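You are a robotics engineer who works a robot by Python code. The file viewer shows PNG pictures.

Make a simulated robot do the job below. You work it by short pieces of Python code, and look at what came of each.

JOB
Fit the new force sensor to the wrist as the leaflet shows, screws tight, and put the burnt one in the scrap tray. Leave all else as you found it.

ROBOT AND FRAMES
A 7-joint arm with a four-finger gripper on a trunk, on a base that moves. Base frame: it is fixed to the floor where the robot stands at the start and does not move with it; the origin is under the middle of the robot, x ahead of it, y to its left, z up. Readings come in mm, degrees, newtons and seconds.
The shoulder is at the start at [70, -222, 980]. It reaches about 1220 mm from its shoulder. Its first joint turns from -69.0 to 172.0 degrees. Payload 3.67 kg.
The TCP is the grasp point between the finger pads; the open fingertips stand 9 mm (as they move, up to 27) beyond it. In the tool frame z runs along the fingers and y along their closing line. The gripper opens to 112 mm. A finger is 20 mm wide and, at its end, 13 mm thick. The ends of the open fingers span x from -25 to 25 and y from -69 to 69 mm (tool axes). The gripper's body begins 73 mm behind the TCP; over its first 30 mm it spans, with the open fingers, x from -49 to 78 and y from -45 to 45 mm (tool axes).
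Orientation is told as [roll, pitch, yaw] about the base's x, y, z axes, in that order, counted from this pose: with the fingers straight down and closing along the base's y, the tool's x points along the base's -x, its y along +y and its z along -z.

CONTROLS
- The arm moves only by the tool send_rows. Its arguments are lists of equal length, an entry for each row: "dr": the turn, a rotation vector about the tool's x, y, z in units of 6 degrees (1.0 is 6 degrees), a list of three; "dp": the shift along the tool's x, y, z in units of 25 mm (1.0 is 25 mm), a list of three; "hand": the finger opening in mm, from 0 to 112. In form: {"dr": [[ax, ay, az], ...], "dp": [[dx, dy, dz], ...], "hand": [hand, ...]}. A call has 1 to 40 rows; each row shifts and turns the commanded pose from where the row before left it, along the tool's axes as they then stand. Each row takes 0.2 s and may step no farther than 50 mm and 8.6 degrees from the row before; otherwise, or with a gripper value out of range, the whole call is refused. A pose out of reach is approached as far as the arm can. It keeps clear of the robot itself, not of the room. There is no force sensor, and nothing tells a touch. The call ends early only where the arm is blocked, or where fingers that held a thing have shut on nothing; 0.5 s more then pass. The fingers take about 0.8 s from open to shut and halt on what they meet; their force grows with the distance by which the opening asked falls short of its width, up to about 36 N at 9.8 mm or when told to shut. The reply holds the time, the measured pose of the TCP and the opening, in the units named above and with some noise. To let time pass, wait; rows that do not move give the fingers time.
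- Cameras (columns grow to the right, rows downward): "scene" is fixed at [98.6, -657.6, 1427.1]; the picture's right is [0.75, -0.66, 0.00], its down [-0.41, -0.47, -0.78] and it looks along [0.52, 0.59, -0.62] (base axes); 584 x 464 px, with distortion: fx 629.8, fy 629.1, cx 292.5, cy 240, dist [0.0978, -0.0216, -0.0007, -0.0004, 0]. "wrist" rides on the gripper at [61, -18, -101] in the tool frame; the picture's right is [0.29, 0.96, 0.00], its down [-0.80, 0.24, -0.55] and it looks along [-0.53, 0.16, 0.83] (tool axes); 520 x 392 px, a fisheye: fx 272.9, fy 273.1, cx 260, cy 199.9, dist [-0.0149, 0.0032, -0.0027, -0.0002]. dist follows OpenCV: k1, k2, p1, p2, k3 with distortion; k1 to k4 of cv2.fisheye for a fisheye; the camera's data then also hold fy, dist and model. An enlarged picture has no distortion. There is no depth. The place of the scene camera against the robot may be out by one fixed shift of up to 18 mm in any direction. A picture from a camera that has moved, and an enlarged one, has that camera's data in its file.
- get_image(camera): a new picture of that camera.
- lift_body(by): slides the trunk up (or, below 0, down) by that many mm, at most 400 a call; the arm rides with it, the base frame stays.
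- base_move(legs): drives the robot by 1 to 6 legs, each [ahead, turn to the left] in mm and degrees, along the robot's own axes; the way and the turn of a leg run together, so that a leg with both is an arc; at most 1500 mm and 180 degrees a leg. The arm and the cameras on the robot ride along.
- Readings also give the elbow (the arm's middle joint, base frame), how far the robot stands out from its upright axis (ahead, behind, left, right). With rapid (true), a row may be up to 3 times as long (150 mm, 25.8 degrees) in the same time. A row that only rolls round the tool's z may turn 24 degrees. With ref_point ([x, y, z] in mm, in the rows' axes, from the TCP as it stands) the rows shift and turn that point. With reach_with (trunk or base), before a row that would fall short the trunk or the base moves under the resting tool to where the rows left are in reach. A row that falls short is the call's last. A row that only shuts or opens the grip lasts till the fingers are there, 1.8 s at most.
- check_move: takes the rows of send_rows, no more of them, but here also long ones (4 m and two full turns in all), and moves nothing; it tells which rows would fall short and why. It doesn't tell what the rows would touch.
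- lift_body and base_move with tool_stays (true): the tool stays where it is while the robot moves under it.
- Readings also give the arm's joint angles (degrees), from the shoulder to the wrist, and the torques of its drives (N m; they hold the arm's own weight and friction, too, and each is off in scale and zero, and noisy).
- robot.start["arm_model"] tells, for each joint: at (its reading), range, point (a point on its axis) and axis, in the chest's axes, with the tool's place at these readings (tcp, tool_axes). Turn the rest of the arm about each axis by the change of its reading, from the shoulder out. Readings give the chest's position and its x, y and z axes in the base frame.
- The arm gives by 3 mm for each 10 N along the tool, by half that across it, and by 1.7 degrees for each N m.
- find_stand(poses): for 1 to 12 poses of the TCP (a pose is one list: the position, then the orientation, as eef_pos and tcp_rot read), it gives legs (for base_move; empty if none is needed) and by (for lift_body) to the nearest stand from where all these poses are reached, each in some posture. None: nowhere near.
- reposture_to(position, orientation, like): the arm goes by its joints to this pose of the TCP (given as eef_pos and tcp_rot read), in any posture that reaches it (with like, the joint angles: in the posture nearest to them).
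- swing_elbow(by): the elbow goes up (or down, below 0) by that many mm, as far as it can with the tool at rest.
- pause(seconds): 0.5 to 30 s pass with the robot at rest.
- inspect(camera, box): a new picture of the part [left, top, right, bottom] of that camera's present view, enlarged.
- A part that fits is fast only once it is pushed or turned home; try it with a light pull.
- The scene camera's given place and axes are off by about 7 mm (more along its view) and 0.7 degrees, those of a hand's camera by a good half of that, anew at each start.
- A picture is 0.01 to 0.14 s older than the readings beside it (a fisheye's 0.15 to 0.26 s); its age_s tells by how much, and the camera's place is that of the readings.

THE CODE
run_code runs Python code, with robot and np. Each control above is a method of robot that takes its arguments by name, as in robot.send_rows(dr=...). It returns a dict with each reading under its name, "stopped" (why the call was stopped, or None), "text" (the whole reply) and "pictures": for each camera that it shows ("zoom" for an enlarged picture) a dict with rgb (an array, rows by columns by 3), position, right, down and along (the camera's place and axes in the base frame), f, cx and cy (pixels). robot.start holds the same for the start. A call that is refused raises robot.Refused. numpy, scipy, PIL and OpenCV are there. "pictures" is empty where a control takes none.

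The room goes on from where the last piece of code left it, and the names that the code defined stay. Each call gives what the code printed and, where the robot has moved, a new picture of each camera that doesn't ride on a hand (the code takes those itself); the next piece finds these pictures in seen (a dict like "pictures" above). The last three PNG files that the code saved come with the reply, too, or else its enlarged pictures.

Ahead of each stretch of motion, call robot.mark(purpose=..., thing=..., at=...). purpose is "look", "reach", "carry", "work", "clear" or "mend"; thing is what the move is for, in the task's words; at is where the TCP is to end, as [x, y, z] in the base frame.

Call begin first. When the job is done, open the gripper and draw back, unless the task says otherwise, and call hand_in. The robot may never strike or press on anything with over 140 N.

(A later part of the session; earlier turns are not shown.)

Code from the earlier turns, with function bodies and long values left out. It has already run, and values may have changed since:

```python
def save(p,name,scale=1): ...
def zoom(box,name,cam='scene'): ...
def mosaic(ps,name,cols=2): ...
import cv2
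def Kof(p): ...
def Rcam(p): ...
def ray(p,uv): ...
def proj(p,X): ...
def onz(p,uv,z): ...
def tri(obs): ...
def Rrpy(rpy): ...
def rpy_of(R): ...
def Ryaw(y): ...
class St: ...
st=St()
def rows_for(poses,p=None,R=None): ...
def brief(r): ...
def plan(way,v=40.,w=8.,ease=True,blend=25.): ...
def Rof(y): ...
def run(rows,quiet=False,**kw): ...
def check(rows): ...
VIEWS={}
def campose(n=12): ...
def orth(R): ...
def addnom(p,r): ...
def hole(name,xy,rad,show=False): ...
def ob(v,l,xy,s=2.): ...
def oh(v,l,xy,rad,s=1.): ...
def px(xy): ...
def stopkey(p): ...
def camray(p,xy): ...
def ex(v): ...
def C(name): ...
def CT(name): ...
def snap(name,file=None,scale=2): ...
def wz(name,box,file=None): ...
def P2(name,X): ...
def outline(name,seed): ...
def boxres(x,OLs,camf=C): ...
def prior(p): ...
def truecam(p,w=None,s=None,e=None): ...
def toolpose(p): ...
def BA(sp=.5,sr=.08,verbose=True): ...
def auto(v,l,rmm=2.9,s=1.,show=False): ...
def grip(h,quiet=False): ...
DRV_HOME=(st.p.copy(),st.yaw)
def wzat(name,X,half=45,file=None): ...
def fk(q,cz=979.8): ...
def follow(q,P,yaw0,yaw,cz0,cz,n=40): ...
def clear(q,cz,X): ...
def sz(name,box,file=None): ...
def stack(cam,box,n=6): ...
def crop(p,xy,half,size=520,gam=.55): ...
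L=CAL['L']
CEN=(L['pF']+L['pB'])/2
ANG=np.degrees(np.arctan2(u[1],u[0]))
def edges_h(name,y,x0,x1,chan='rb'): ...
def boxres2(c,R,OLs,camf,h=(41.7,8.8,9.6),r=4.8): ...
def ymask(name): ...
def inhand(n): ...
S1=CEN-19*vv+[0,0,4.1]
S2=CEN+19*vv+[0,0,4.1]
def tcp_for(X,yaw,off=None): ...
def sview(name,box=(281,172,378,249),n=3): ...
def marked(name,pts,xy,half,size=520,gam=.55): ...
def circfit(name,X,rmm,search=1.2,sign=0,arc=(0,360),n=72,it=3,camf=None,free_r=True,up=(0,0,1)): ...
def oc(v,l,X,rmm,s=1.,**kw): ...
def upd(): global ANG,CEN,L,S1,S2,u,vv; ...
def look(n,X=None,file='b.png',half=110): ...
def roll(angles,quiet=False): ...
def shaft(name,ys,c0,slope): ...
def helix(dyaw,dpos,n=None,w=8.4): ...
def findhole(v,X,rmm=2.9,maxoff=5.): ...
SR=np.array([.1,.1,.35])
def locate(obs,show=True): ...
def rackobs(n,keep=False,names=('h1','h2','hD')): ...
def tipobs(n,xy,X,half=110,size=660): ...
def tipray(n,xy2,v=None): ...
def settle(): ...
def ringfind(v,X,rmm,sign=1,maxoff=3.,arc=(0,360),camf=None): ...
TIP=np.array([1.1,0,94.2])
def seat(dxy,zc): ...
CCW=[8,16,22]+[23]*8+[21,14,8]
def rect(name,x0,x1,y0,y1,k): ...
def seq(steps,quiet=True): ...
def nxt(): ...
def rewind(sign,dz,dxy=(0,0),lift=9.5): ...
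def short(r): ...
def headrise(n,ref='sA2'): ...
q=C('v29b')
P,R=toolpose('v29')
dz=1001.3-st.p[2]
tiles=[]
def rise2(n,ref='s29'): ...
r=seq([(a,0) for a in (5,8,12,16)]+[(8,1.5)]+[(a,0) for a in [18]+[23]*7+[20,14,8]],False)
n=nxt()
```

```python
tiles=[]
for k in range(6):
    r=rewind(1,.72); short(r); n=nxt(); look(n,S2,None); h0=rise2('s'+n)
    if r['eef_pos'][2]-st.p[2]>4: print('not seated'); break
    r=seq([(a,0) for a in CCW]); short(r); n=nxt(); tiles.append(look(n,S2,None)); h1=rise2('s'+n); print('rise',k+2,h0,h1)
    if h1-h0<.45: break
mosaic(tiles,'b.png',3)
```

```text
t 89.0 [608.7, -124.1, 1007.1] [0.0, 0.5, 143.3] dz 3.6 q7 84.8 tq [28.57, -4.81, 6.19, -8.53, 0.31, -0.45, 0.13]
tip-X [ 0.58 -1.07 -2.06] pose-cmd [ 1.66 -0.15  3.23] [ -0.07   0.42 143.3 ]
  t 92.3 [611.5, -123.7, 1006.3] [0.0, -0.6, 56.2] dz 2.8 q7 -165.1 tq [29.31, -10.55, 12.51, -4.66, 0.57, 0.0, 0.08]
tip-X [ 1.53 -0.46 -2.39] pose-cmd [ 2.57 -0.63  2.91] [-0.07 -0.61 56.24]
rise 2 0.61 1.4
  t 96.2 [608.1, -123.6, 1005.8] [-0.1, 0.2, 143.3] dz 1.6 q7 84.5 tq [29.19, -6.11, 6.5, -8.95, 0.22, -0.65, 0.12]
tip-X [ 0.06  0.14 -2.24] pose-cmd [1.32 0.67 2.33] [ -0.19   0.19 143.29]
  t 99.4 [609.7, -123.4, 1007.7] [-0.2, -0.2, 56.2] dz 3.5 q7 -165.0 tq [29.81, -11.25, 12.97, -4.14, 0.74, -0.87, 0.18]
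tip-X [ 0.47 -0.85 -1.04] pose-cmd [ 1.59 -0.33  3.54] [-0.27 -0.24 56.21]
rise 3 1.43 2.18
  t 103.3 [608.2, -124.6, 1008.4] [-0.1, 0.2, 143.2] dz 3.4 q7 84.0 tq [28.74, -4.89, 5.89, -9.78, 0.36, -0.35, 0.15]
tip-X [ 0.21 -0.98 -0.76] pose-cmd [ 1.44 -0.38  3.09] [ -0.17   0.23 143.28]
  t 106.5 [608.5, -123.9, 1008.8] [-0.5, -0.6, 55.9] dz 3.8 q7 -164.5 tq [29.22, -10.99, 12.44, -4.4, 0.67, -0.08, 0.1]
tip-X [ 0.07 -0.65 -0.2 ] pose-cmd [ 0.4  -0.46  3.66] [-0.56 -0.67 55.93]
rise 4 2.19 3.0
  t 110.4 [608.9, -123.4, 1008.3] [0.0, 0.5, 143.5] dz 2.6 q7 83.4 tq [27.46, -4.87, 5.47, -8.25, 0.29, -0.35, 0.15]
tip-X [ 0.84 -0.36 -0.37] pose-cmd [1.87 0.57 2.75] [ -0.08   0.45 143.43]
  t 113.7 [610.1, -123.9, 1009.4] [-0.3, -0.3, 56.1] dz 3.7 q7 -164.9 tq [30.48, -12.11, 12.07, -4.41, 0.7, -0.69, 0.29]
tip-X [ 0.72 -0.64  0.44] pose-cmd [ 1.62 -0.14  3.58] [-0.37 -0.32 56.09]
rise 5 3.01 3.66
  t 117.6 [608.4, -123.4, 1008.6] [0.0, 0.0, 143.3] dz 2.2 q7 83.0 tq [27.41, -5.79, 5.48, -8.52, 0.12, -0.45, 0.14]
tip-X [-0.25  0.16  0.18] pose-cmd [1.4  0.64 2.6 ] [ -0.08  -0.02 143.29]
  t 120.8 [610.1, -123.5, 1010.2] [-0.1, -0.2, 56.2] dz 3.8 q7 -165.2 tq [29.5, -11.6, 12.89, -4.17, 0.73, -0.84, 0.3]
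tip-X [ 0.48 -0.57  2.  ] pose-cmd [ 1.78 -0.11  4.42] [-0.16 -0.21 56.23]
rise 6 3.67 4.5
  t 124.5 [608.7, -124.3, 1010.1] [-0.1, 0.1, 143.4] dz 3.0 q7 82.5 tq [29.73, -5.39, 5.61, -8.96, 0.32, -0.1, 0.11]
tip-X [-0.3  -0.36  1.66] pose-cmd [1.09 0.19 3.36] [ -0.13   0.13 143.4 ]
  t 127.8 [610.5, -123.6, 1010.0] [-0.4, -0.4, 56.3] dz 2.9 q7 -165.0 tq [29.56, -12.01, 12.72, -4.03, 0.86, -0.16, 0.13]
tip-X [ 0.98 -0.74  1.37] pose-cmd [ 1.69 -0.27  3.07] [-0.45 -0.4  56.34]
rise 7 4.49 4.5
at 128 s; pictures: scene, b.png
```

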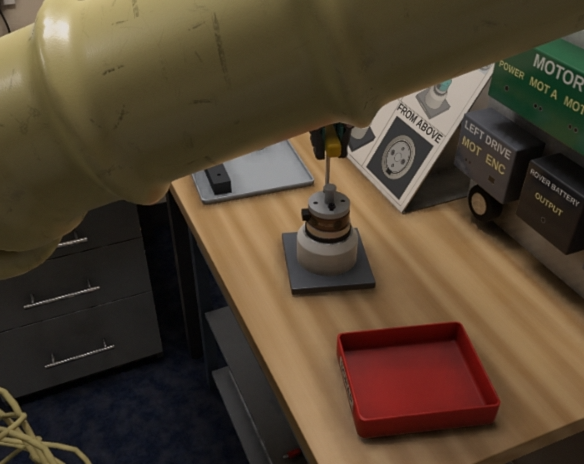

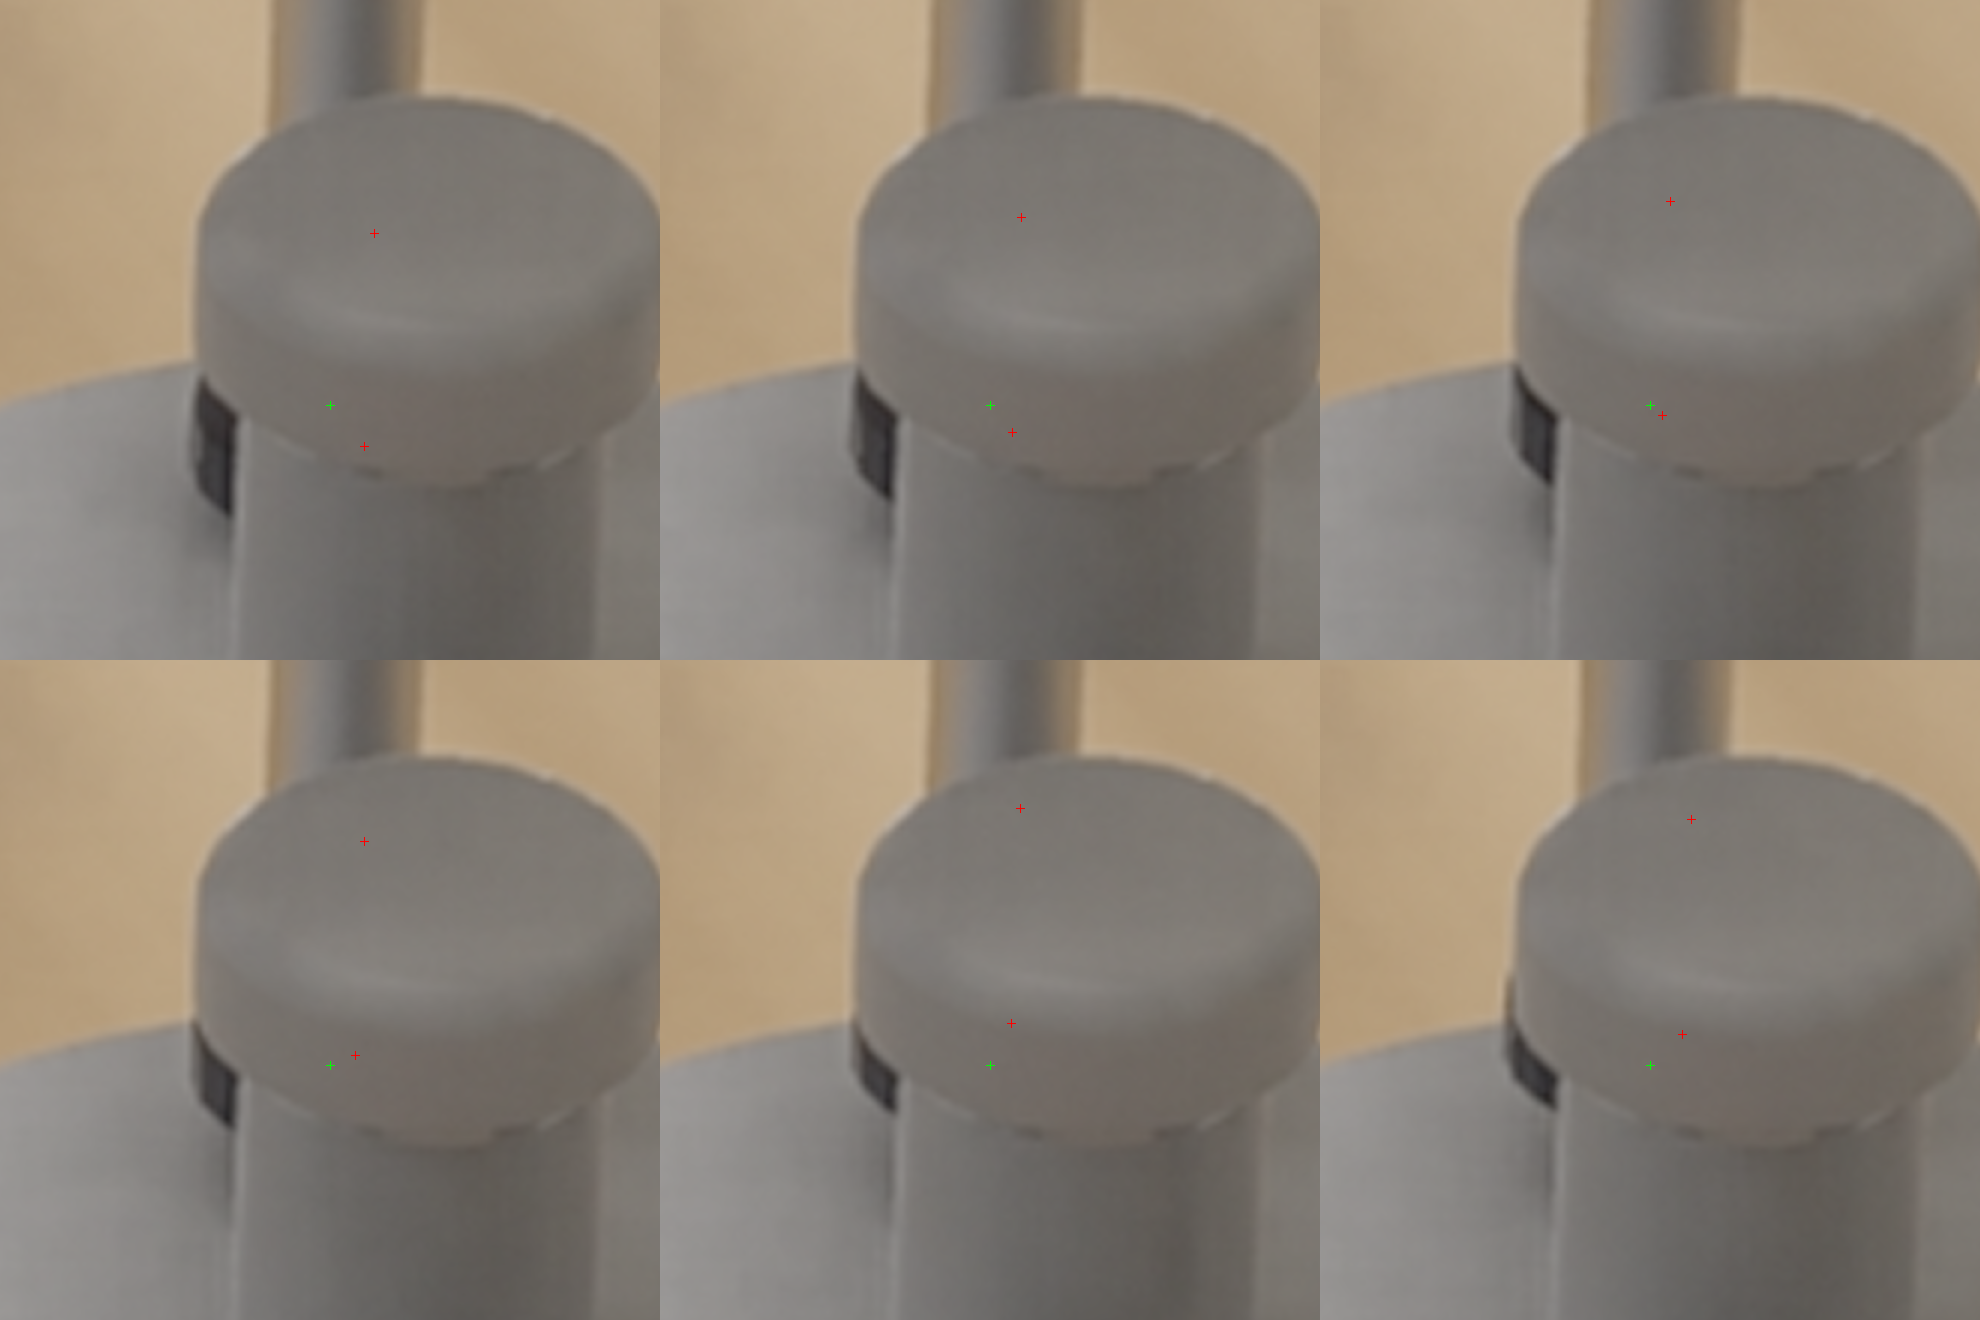

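```python
print(L['hD'],DRV_HOME)
y=DRV_HOME[1]; t=tcp_for(L['hD']+[-1,-.4,4],y)
robot.mark(purpose='carry',thing='screwdriver',at=DRV_HOME[0].tolist())
def go(way,hold=1,**kw):
    rows=plan(way,**kw); return run(rows+[rows[-1]]*hold)
go([(st.p+[0,0,38],None,None),(t+[0,0,40],y,None),(t,y,None)],v=30,w=8.4,blend=18)
def slook(n,X,pts=(),half=110,size=660,off=(0,-25),nst=3):
    c=proj(C('S0'),X); sview('s'+n,(c[0]-48,c[1]-44,c[0]+49,c[1]+33),nst)
    return marked('s'+n,[(X,(0,255,0))]+[(p,(255,0,0)) for p in pts],P2('s'+n,X)+off,half,size)
def sensobs(n,keep=False):
    obs=[]; wzat('v'+n+'n',(L['nO']+L['nP'])/2,45)
    for l in ('nO','nP','nL','nR'):
        try:
            xy=findhole('v'+n+'n',L[l]); obs.append(('v'+n+'n',L[l],xy,.12))
            if keep: ob('v'+n+'n',l,xy,1.)
        except Exception as e: pass
    return obs
n=nxt(); snap('v'+n,'a.png'); P,R=locate(sensobs(n,True)); print(n,P+R@TIP-L['hD'],P-st.p)
mosaic([slook(n,L['hD'],[P+R@TIP])],'b.png',1)
```

```text
[643.3  241.66 846.64] (array([643.75, 239.84, 896.77]), np.float64(-112.81483688920139))
t 133.3 pos [642.4, 239.9, 945.8] rot [0.0, 0.2, -112.8] gap 17.2 stop None 
  q [126.0, -9.0, 47.8, 94.1, 134.8, 49.2, 4.1] tq [39.75, 11.1, 10.05, -11.76, 0.13, -0.49, 0.18] elbow [493.2, -115.3, 1456.2] chest [0.1, 0.5, 1180.8]
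  cmd [641.87 240.25 944.84] -112.81
locate [-0.12 -0.54 -0.13 -0.02  0.02  0.05] cost 0.9 n 4
44 [-0.29 -0.55  4.58] [ 0.68 -0.32  0.57]
at 133 s; pictures: scene, a.png, b.png
```

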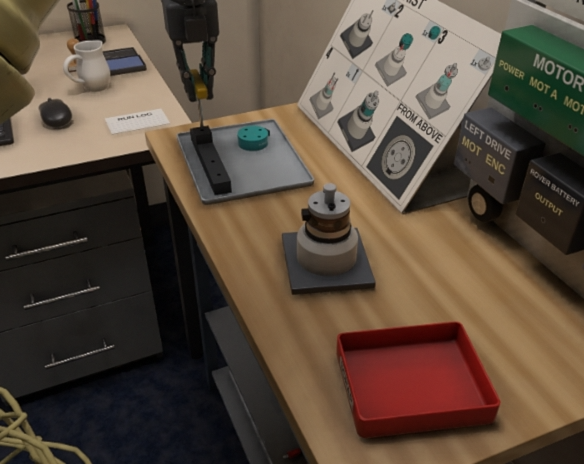

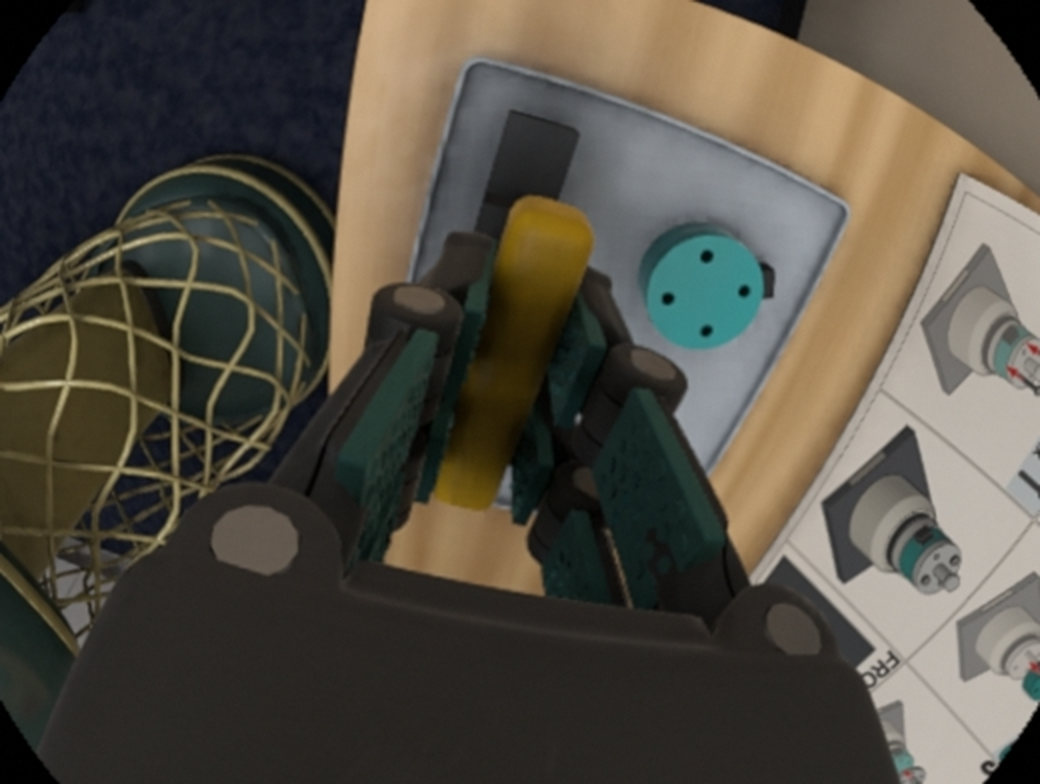

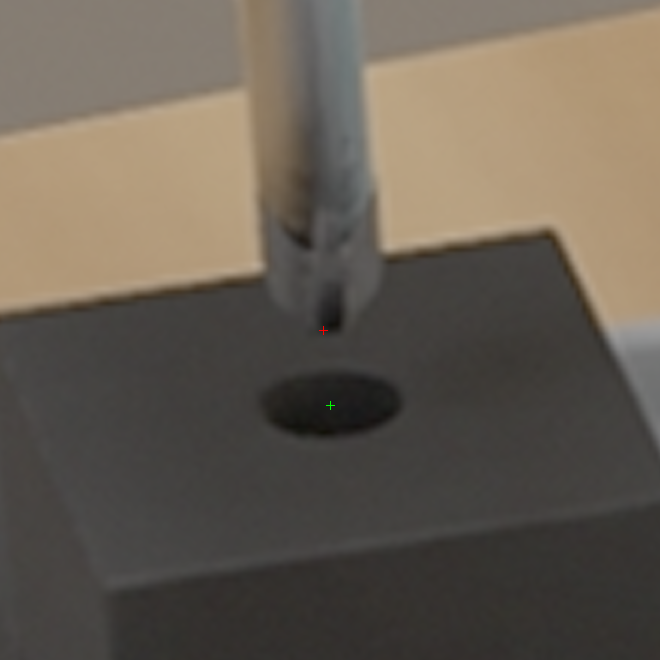

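```python
t=np.r_[st.p[:2]+[.2,.5],896.6]
r=run([(np.r_[t[:2],z],st.yaw,0) for z in (942,937,929,916,904,898,896.6)])
assert r['eef_pos'][2]<899
DRV2=(st.p.copy(),st.yaw)
robot.mark(purpose='clear',thing='screwdriver',at=(t+[0,0,50]).tolist())
grip(36,True)
GS=np.array([18.,0,0]); Y1=ANG-90
t1=tcp_for(np.r_[S1[:2]-[1.2,.3],970],Y1,GS)
robot.mark(purpose='reach',thing='first screw',at=[float(t1[0]),float(t1[1]),939.])
go([(st.p+[0,0,75],None,36),(t1+[0,0,18],Y1,28),(t1,Y1,28)],v=36,blend=25)
n=nxt(); snap('v'+n,'a.png'); wzat('v'+n+'b',CEN,48,'b.png'); sz('s'+n,[281,160,378,237],'c.png'); print(n)
```

```text
t 134.9 pos [643.5, 240.8, 896.9] rot [0.0, 0.2, -112.8] gap 17.2 stop None 
  q [122.6, -10.6, 45.7, 93.6, 132.4, 46.1, 5.6] tq [39.36, 10.25, 9.5, -10.84, 0.1, -0.29, 0.13] elbow [510.3, -99.8, 1432.7] chest [0.2, 0.4, 1180.8]
  cmd [642.07 240.75 896.6 ] -112.81
t 139.6 pos [577.5, -172.6, 968.2] rot [-0.1, -0.1, -123.8] gap 29.7 stop None 
  q [143.8, 24.8, 23.3, 127.3, 121.9, 39.9, 1.2] tq [31.75, -10.68, 9.2, -9.5, 0.19, -0.34, 0.18] elbow [379.1, -425.6, 1543.8] chest [0.9, -0.5, 1180.7]
  cmd [ 577.34 -170.32  970.  ] -123.73
45
at 140 s; pictures: scene, a.png, b.png, c.png
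```

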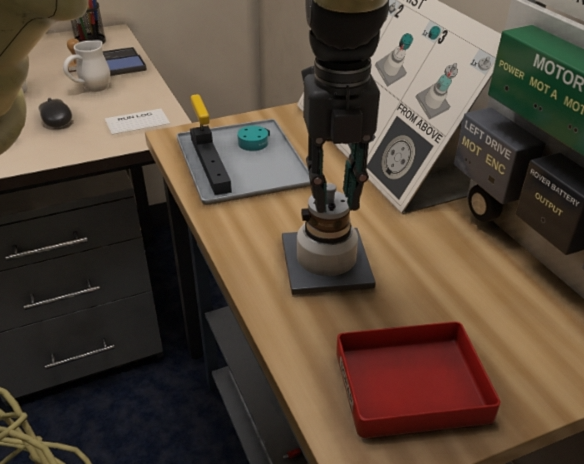

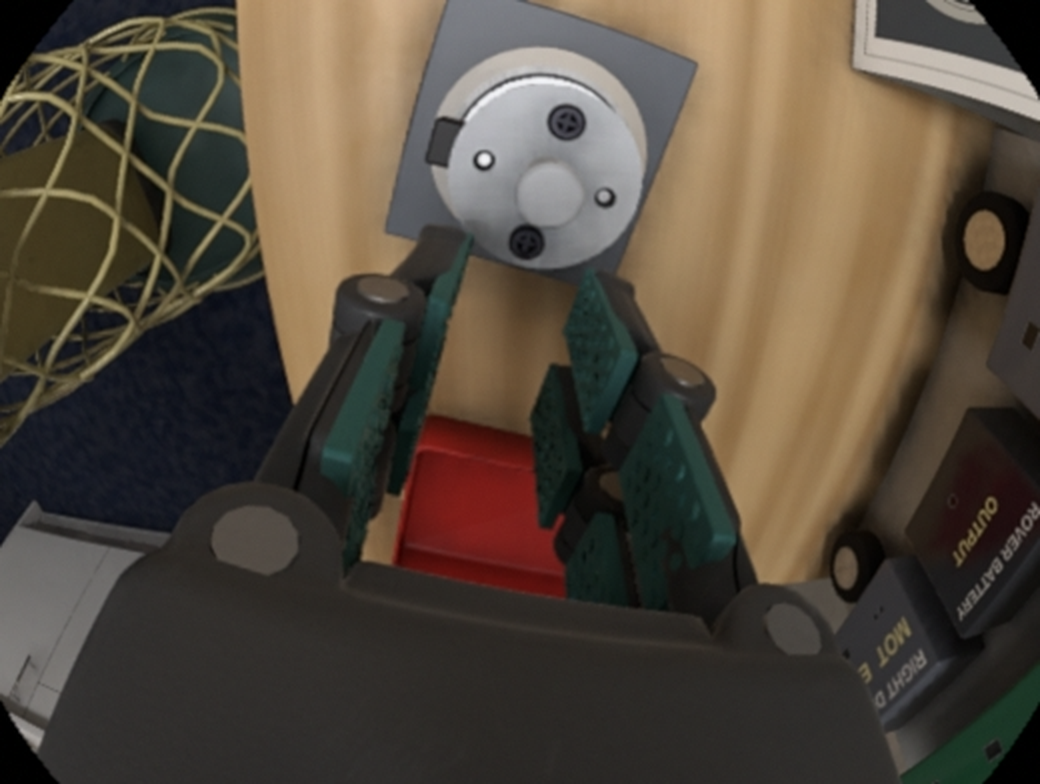

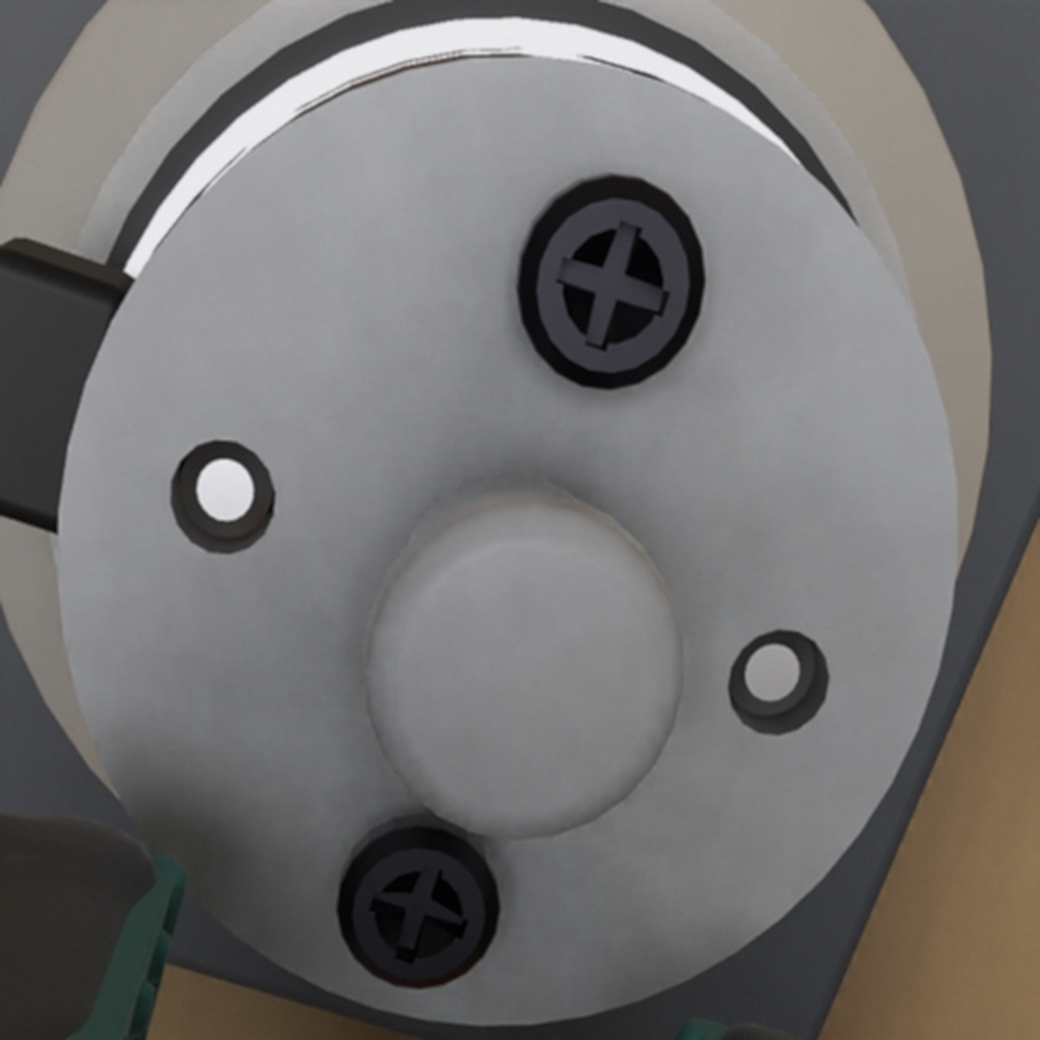

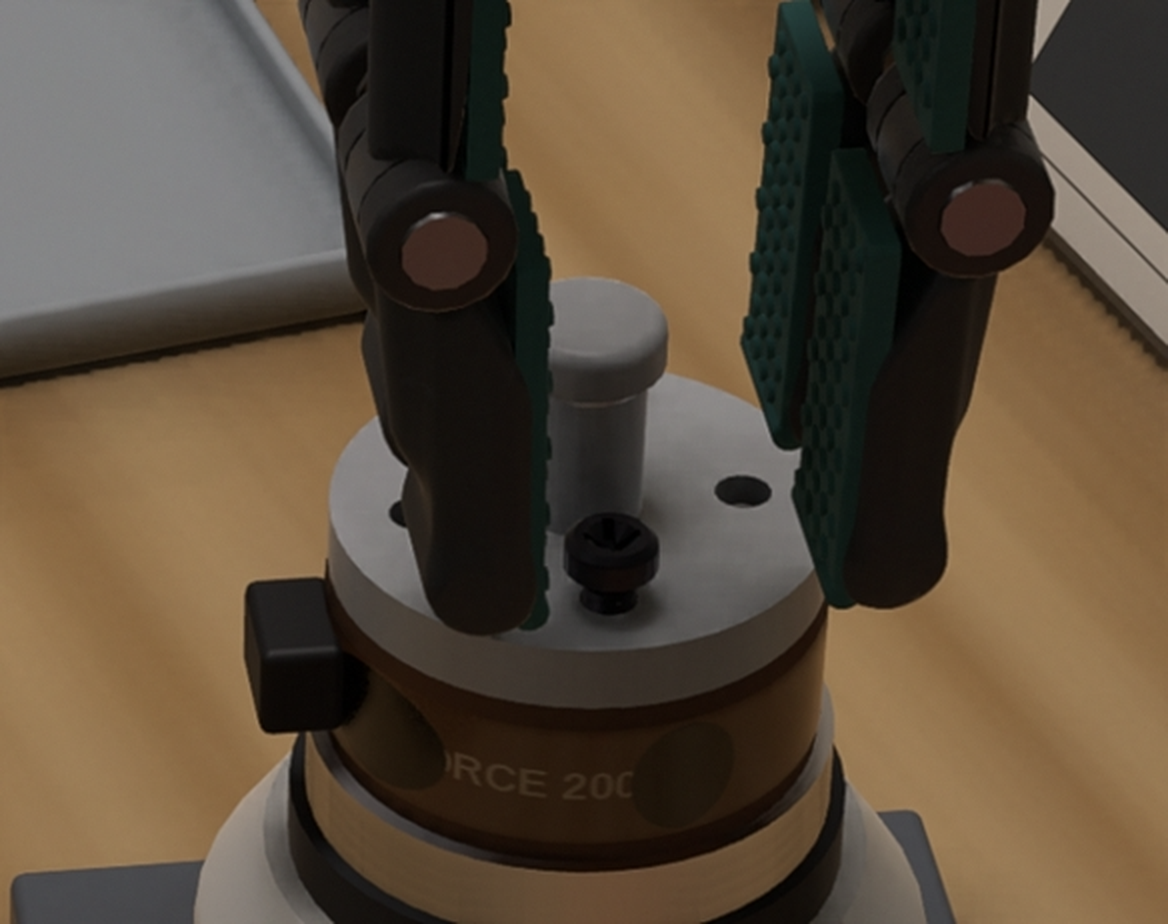

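```python
for l in ('pF','pB'):
    c=ringfind('v45b',L[l],3.27); print(c); ob('v45b',l,c[3],1)
wz('v45c',[185,0,360,150],'a.png'); wz('v45d',[190,100,330,270],'b.png')
BA(sr=SR,verbose=['pF','pB','h1','h2','hD']); upd()
P,R=toolpose('v45b')
def onplane(q,xy,P,R,ax,val):
    o=R.T@(q['position']-P); d=R.T@ray(q,px(xy)); return o+d*(val-o[ax])/d[ax]
for xy in ((543,628),(832,607)): print(onplane(C('s45'),xy,P,R,0,-24.7))
for X in (S1,S2):
    c=ringfind('v45b',X+[0,0,3.7],5.4); print(c,c[0]-X,R.T@(c[0]-P))
print(ringfind('v45b',CEN+[0,0,23],9,sign=0)[0:2])
```

```text
(array([ 583.36, -129.36,  910.51]), np.float64(3.2743974808810083), 0.028951408847127436, array([222.83, 497.96]))
(array([ 614.89, -150.59,  910.52]), np.float64(3.274824922763007), 0.017759306540129582, array([778.7 , 683.29]))
cost 30.6 n 119 w [ 3.23  1.74 -4.41 -0.15  0.06 -0.33] +- [0.44 0.26 0.82 0.06 0.09 0.1 ] 
s [ -5.11  12.41 -17.87   0.01  -0.47  -0.73] +- [1.78 1.32 2.31 0.1  0.09 0.1 ] g [24.81  4.94 34.81 22.38]
v1a rd [ 0.03 -0.36 -0.07] [ 0.01 -0.02 -0.1 ] cam [-0.47  0.65  0.05] [-0.06 -0.01 -0.06] cmd [ 1.23  0.24 -1.17] [-0.05  0.11 -0.1 ]
v2b rd [ 1.   -1.12  0.35] [ 0.02  0.05 -0.37] cam [ 0.62  1.14 -0.71] [-0.   -0.02 -0.33] cmd [ 1.1  -0.32 -0.45] [ 0.09 -0.3  -0.27]
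v4b rd [ 0.34 -1.09  0.54] [ 0.03 -0.07 -0.15] cam [-1.03  0.74  0.19] [-0.04  0.01 -0.2 ] cmd [-0.51 -0.86  0.4 ] [-0.01 -0.16 -0.17]
v6b rd [-0.65 -0.18 -0.93] [ 0.04  0.01 -0.05] cam [-1.    0.63  0.5 ] [ 0.01  0.22 -0.16] cmd [-0.7  -0.55 -0.67] [-0.   -0.08 -0.07]
v7a rd [ 0.46 -0.33  0.22] [-0.1  -0.08 -0.09] cam [-0.35  1.61 -0.65] [ 0.17  0.04 -0.15] cmd [-0.54  0.57  0.52] [ 0.01  0.21 -0.19]
v8b rd [ 0.47 -0.09 -0.09] [-0.04 -0.   -0.15] cam [-1.43  2.58  0.28] [ 0.1   0.06 -0.11] cmd [-1.61 -0.71 -0.1 ] [ 0.18 -0.03 -0.15]
v11b rd [-0.06 -0.29  0.15] [ 0.05 -0.02  0.73] cam [ 0.6  -0.1   0.26] [ 0.03 -0.14  0.78] cmd [-2.19 -0.01 -5.26] [0.1  0.8  0.93]
v14r rd [ 0.44 -1.85 -0.11] [-0.17  0.05 -0.18] cam [ 0.    0.89 -0.51] [ 0.01 -0.09 -0.26] cmd [-1.27  0.05 -0.42] [-0.13 -0.23 -0.18]
v44n rd [-0.2  -0.16  0.33] [ 0.09 -0.06 -0.04] cam [ 0.5   1.27 -0.29] [-0.07  0.03 -0.02] cmd [-0.72  0.19 -0.62] [-0.09  0.02 -0.06]
v45b rd [ 0.21 -1.59 -0.09] [ 0.  -0.1 -0.1] cam [-0.45  1.58  0.41] [-0.03  0.15 -0.2 ] cmd [0.04 0.7  1.71] [ 0.03 -0.24 -0.03]
h2 [596.28 126.27 827.04] [0.28 0.32 0.86]
h1 [613.26 167.89 827.04] [0.3  0.36 0.86]
pF [ 583.36 -128.86  910.73] [0.33 0.31 0.85]
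pB [ 614.95 -149.98  910.75] [0.32 0.32 0.85]
hD [643.37 241.83 846.79] [0.41 0.57 0.91]
[ 599.16 -139.42  910.74] -33.77268108619682
[-24.7  -15.25  28.62]
[-24.7   15.84  28.39]
(array([ 588.54, -155.22,  918.54]), np.float64(5.348903751253217), 0.03002008680974999, array([418.74, 908.98])) [-0.05 -0.01  3.7 ] [19.52  0.76 49.69]
(array([ 609.3 , -123.62,  918.54]), np.float64(5.348964688582966), 0.028208943956734345, array([611.08, 284.84])) [-0.42  0.    3.7 ] [57.32  0.5  49.59]
(array([ 599.15, -139.81,  933.74]), np.float64(8.940733075088723))
at 140 s; pictures: a.png, b.png
```

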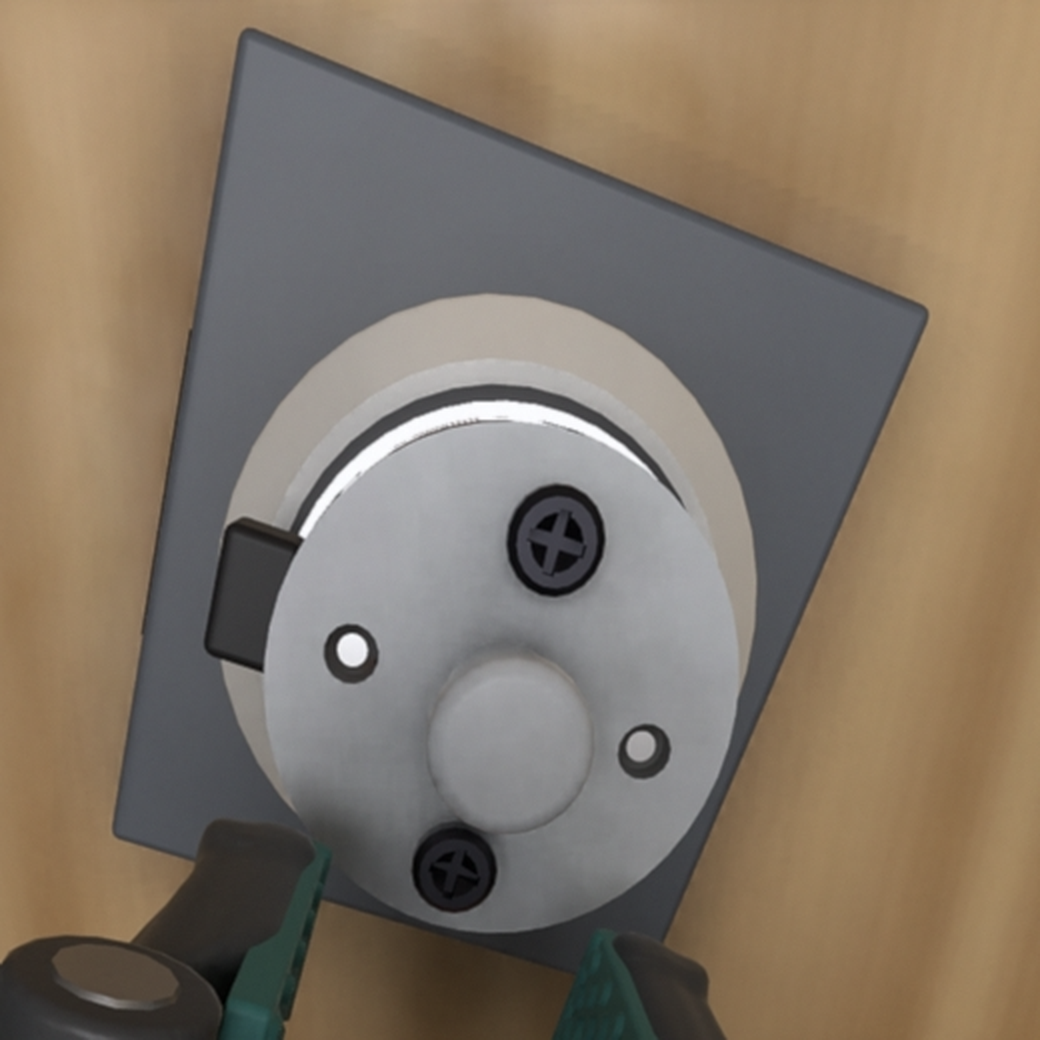

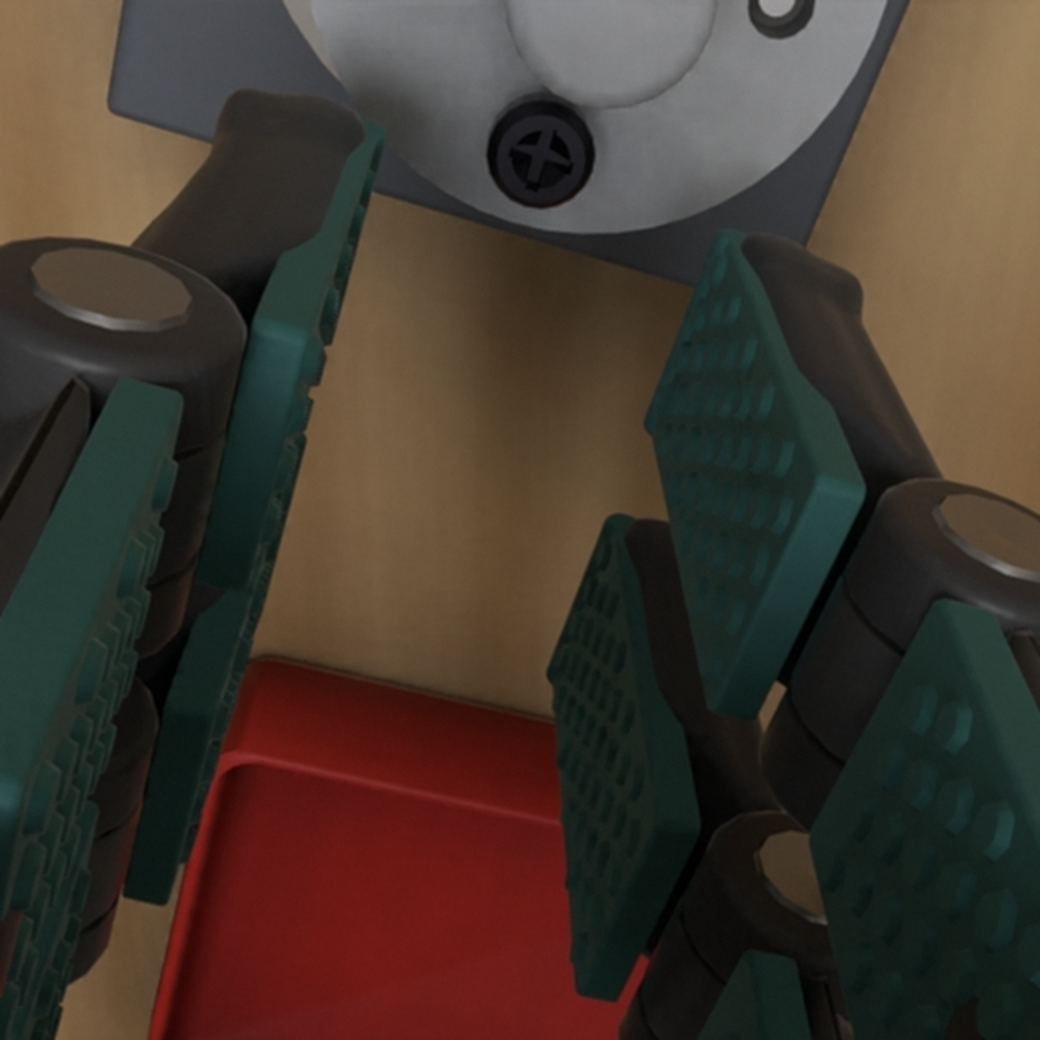

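```python
def down(dtool,fr=(.25,.62,.88,1.),hold=1,h=None,dyaw=0):
    d=st.R@np.array(dtool,float); h=st.hand if h is None else h
    rows=[(st.p+[d[0],d[1],d[2]*f],st.yaw+dyaw,h) for f in fr]; return run(rows+[rows[-1]]*hold)
def plateobs(n,names=('pF','pB'),file=None,keep=False):
    wzat('v'+n+'b',CEN,55,file); obs=[]
    for l in names:
        c=ringfind('v'+n+'b',L[l],3.27)
        if abs(c[1]-3.27)<.12 and c[2]<.08:
            obs.append(('v'+n+'b',L[l],c[3],.05))
            if keep: ob('v'+n+'b',l,c[3],1)
        else: print('bad',l,c)
    return obs
down([.9,.5,27])
n=nxt(); snap('v'+n); P,R=locate(plateobs(n,file='a.png',keep=True)); print(n,R.T@(S1+[0,0,2.7]-P),'plate z',(R.T@(CEN-P))[2],P-st.p)
sz('s'+n,[281,172,378,249],'b.png');
```

```text
t 140.9 pos [577.3, -170.7, 942.0] rot [-0.1, -0.1, -123.8] gap 29.7 stop None 
  q [141.4, 23.4, 22.4, 127.1, 119.6, 37.1, 3.2] tq [32.21, -9.74, 8.3, -8.11, 0.02, -0.52, 0.19] elbow [397.4, -416.1, 1535.8] chest [0.6, -0.6, 1180.7]
  cmd [ 578.25 -169.85  943.  ] -123.73
locate [ 2.05  0.23 -0.14  0.   -0.01  0.12] cost 4.1 n 2
46 [17.32  0.21 24.69] plate z 31.44532540785747 [ 0.65  0.35 -0.72]
at 141 s; pictures: scene, a.png, b.png
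```

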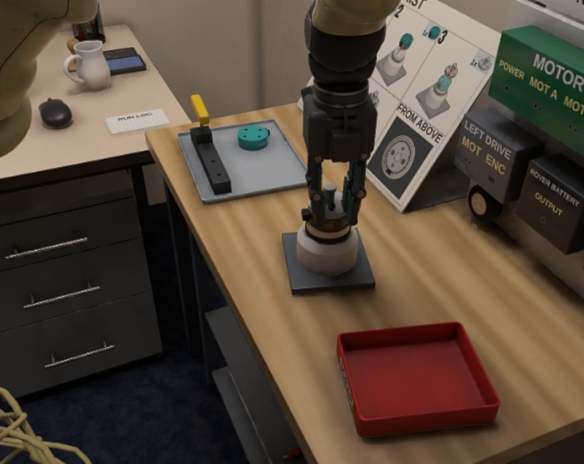

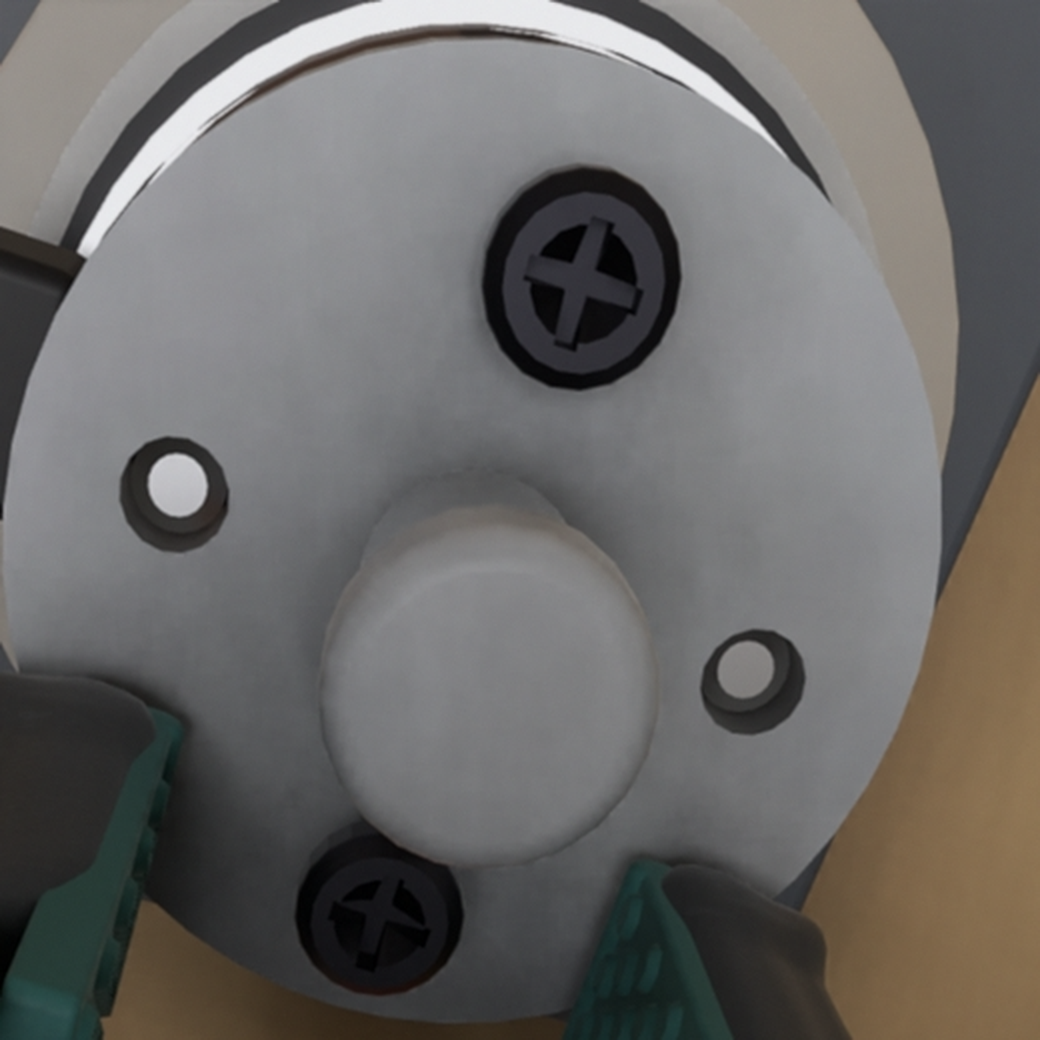

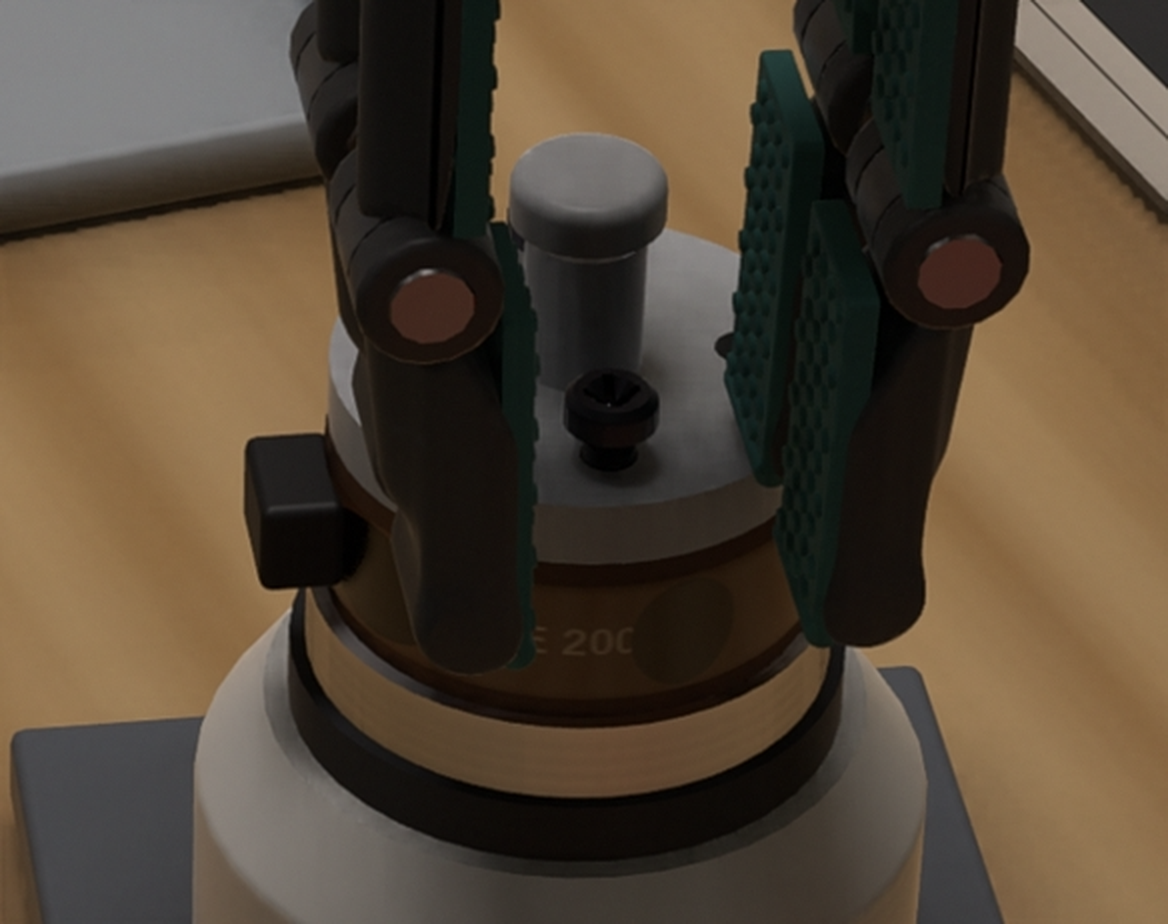

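```python
t=st.p+st.R@[-.4,.1,1.4]
run([(t,st.yaw,20),(t,st.yaw,3)])
G1=(st.p.copy(),st.yaw)
n=nxt(); snap('v'+n); P,R=locate(plateobs(n)); print(n,R.T@(S1+[0,0,2.7]-P),'plate z',(R.T@(CEN-P))[2],P-st.p); a=sz('s'+n,[281,172,378,249])
assert 7<st.last['finger_gap']<12
robot.mark(purpose='carry',thing='first screw',at=(st.p+[0,0,40]).tolist())
rows=[(st.p+[0,0,z],st.yaw,3) for z in (2,6,12,19,26,33,38,40,40)]; run(rows)
n=nxt(); snap('v'+n); P,R=locate(plateobs(n)); wz('v'+n+'s',[218,85,305,172],'a.png'); b=sz('s'+n,[281,160,378,237]); mosaic([a,b],'b.png'); print(n,R.T@(S1-P))
```

```text
t 141.6 pos [578.1, -171.3, 940.6] rot [-0.2, -0.1, -123.8] gap 10.6 stop None 
  q [141.3, 23.4, 22.3, 127.1, 119.5, 37.0, 3.2] tq [32.27, -9.91, 9.05, -7.58, 0.07, -0.53, 0.25] elbow [397.4, -416.1, 1535.8] chest [0.6, -0.6, 1180.7]
  cmd [ 578.11 -170.23  941.6 ] -123.73
locate [ 0.89  1.12  0.37  0.02 -0.02  0.14] cost 2.8 n 2
47 [17.58  0.24 23.49] plate z 30.24941400548947 [ 0.63  0.52 -0.53]
t 143.6 pos [578.5, -170.9, 982.0] rot [-0.2, -0.1, -123.9] gap 10.6 stop None 
  q [144.9, 25.3, 23.9, 127.1, 123.2, 41.3, 0.3] tq [31.01, -11.19, 8.83, -8.83, -0.03, -0.51, 0.16] elbow [371.0, -430.8, 1548.1] chest [0.6, -0.7, 1181.0]
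  cmd [ 578.11 -170.23  981.6 ] -123.73
locate [ 0.8   1.01 -0.78  0.02 -0.01  0.39] cost 3.6 n 2
48 [17.52  0.55 66.18]
at 144 s; pictures: scene, a.png, b.png
```

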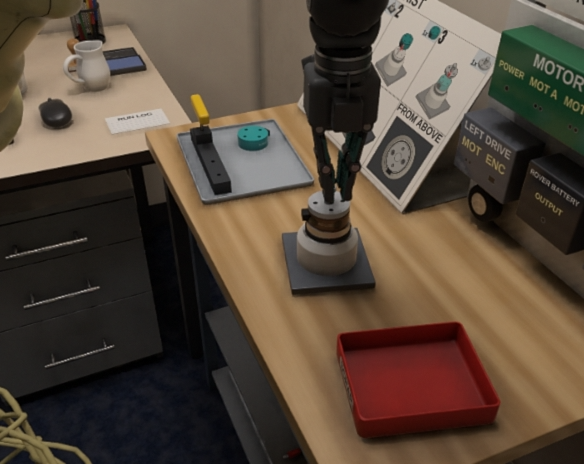

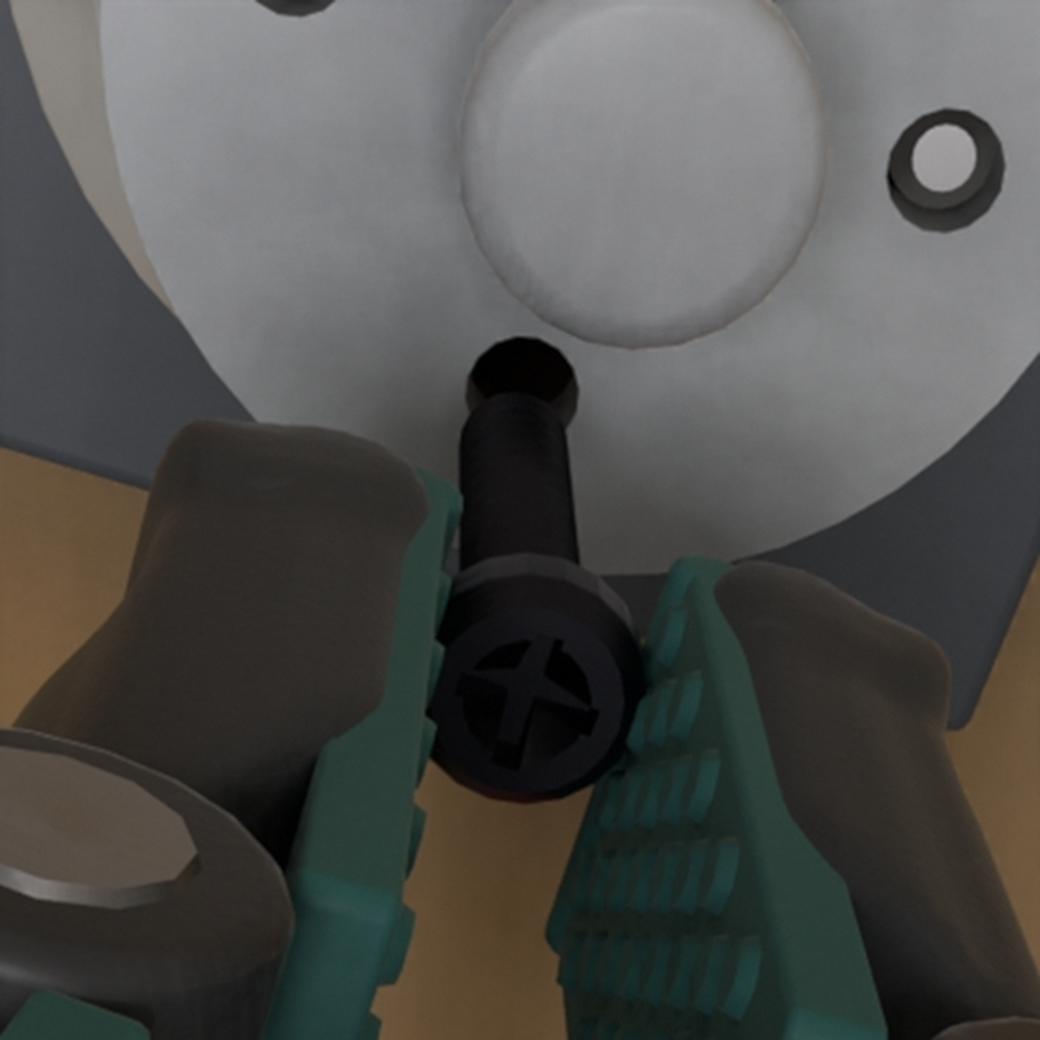

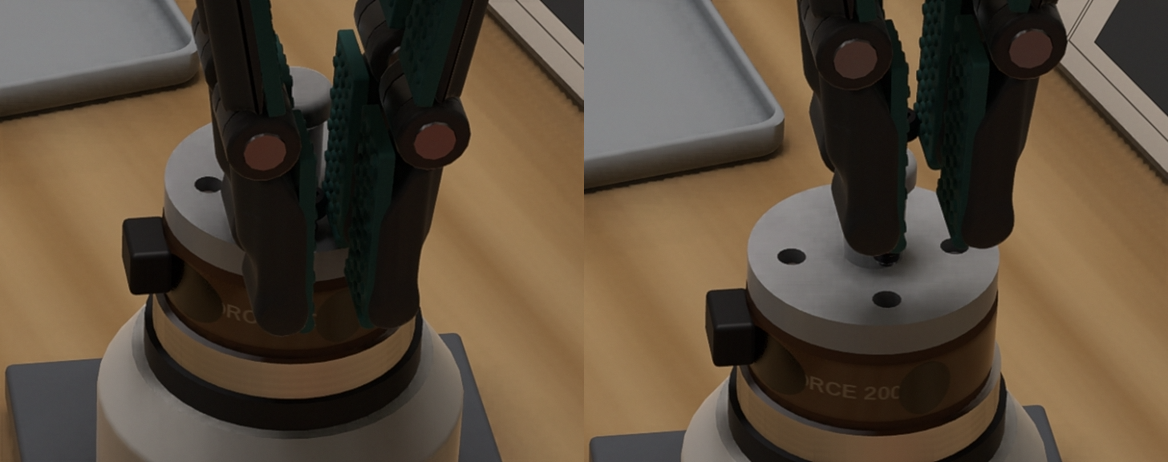

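```python
VIEWS['s48s']=stack('scene',[281,160,378,237]); VIEWS['v48s']=stack('wrist',[218,85,305,172])
mosaic([crop('s48s',(606,540),80,640),crop('v48s',(516,450),160,640,.4)],'a.png')
P,R=toolpose('v48')
for z in (58,59,60): print(onz(CT('v48s'),px((514,446)),z))
print(ringfind('v48s',np.array([17.6,0,22.3]),5.35,arc=(120,240),camf=CT,maxoff=1.5))
print(ringfind('v48b',S1-[0,0,4.1],3.27,arc=(-30,150)),S1)
```

```text
[18.   -0.22 58.  ]
[17.71 -0.12 59.  ]
[17.43 -0.02 60.  ]
(array([17.47,  0.21, 22.3 ]), np.float64(5.134720950111759), 0.03228417958175367, array([526.25, 697.09]))
(array([ 588.55, -155.24,  910.74]), np.float64(3.2100076910842277), 0.03903968091599186, array([434.15, 828.38])) [ 588.59 -155.21  914.84]
at 144 s; pictures: a.png
```

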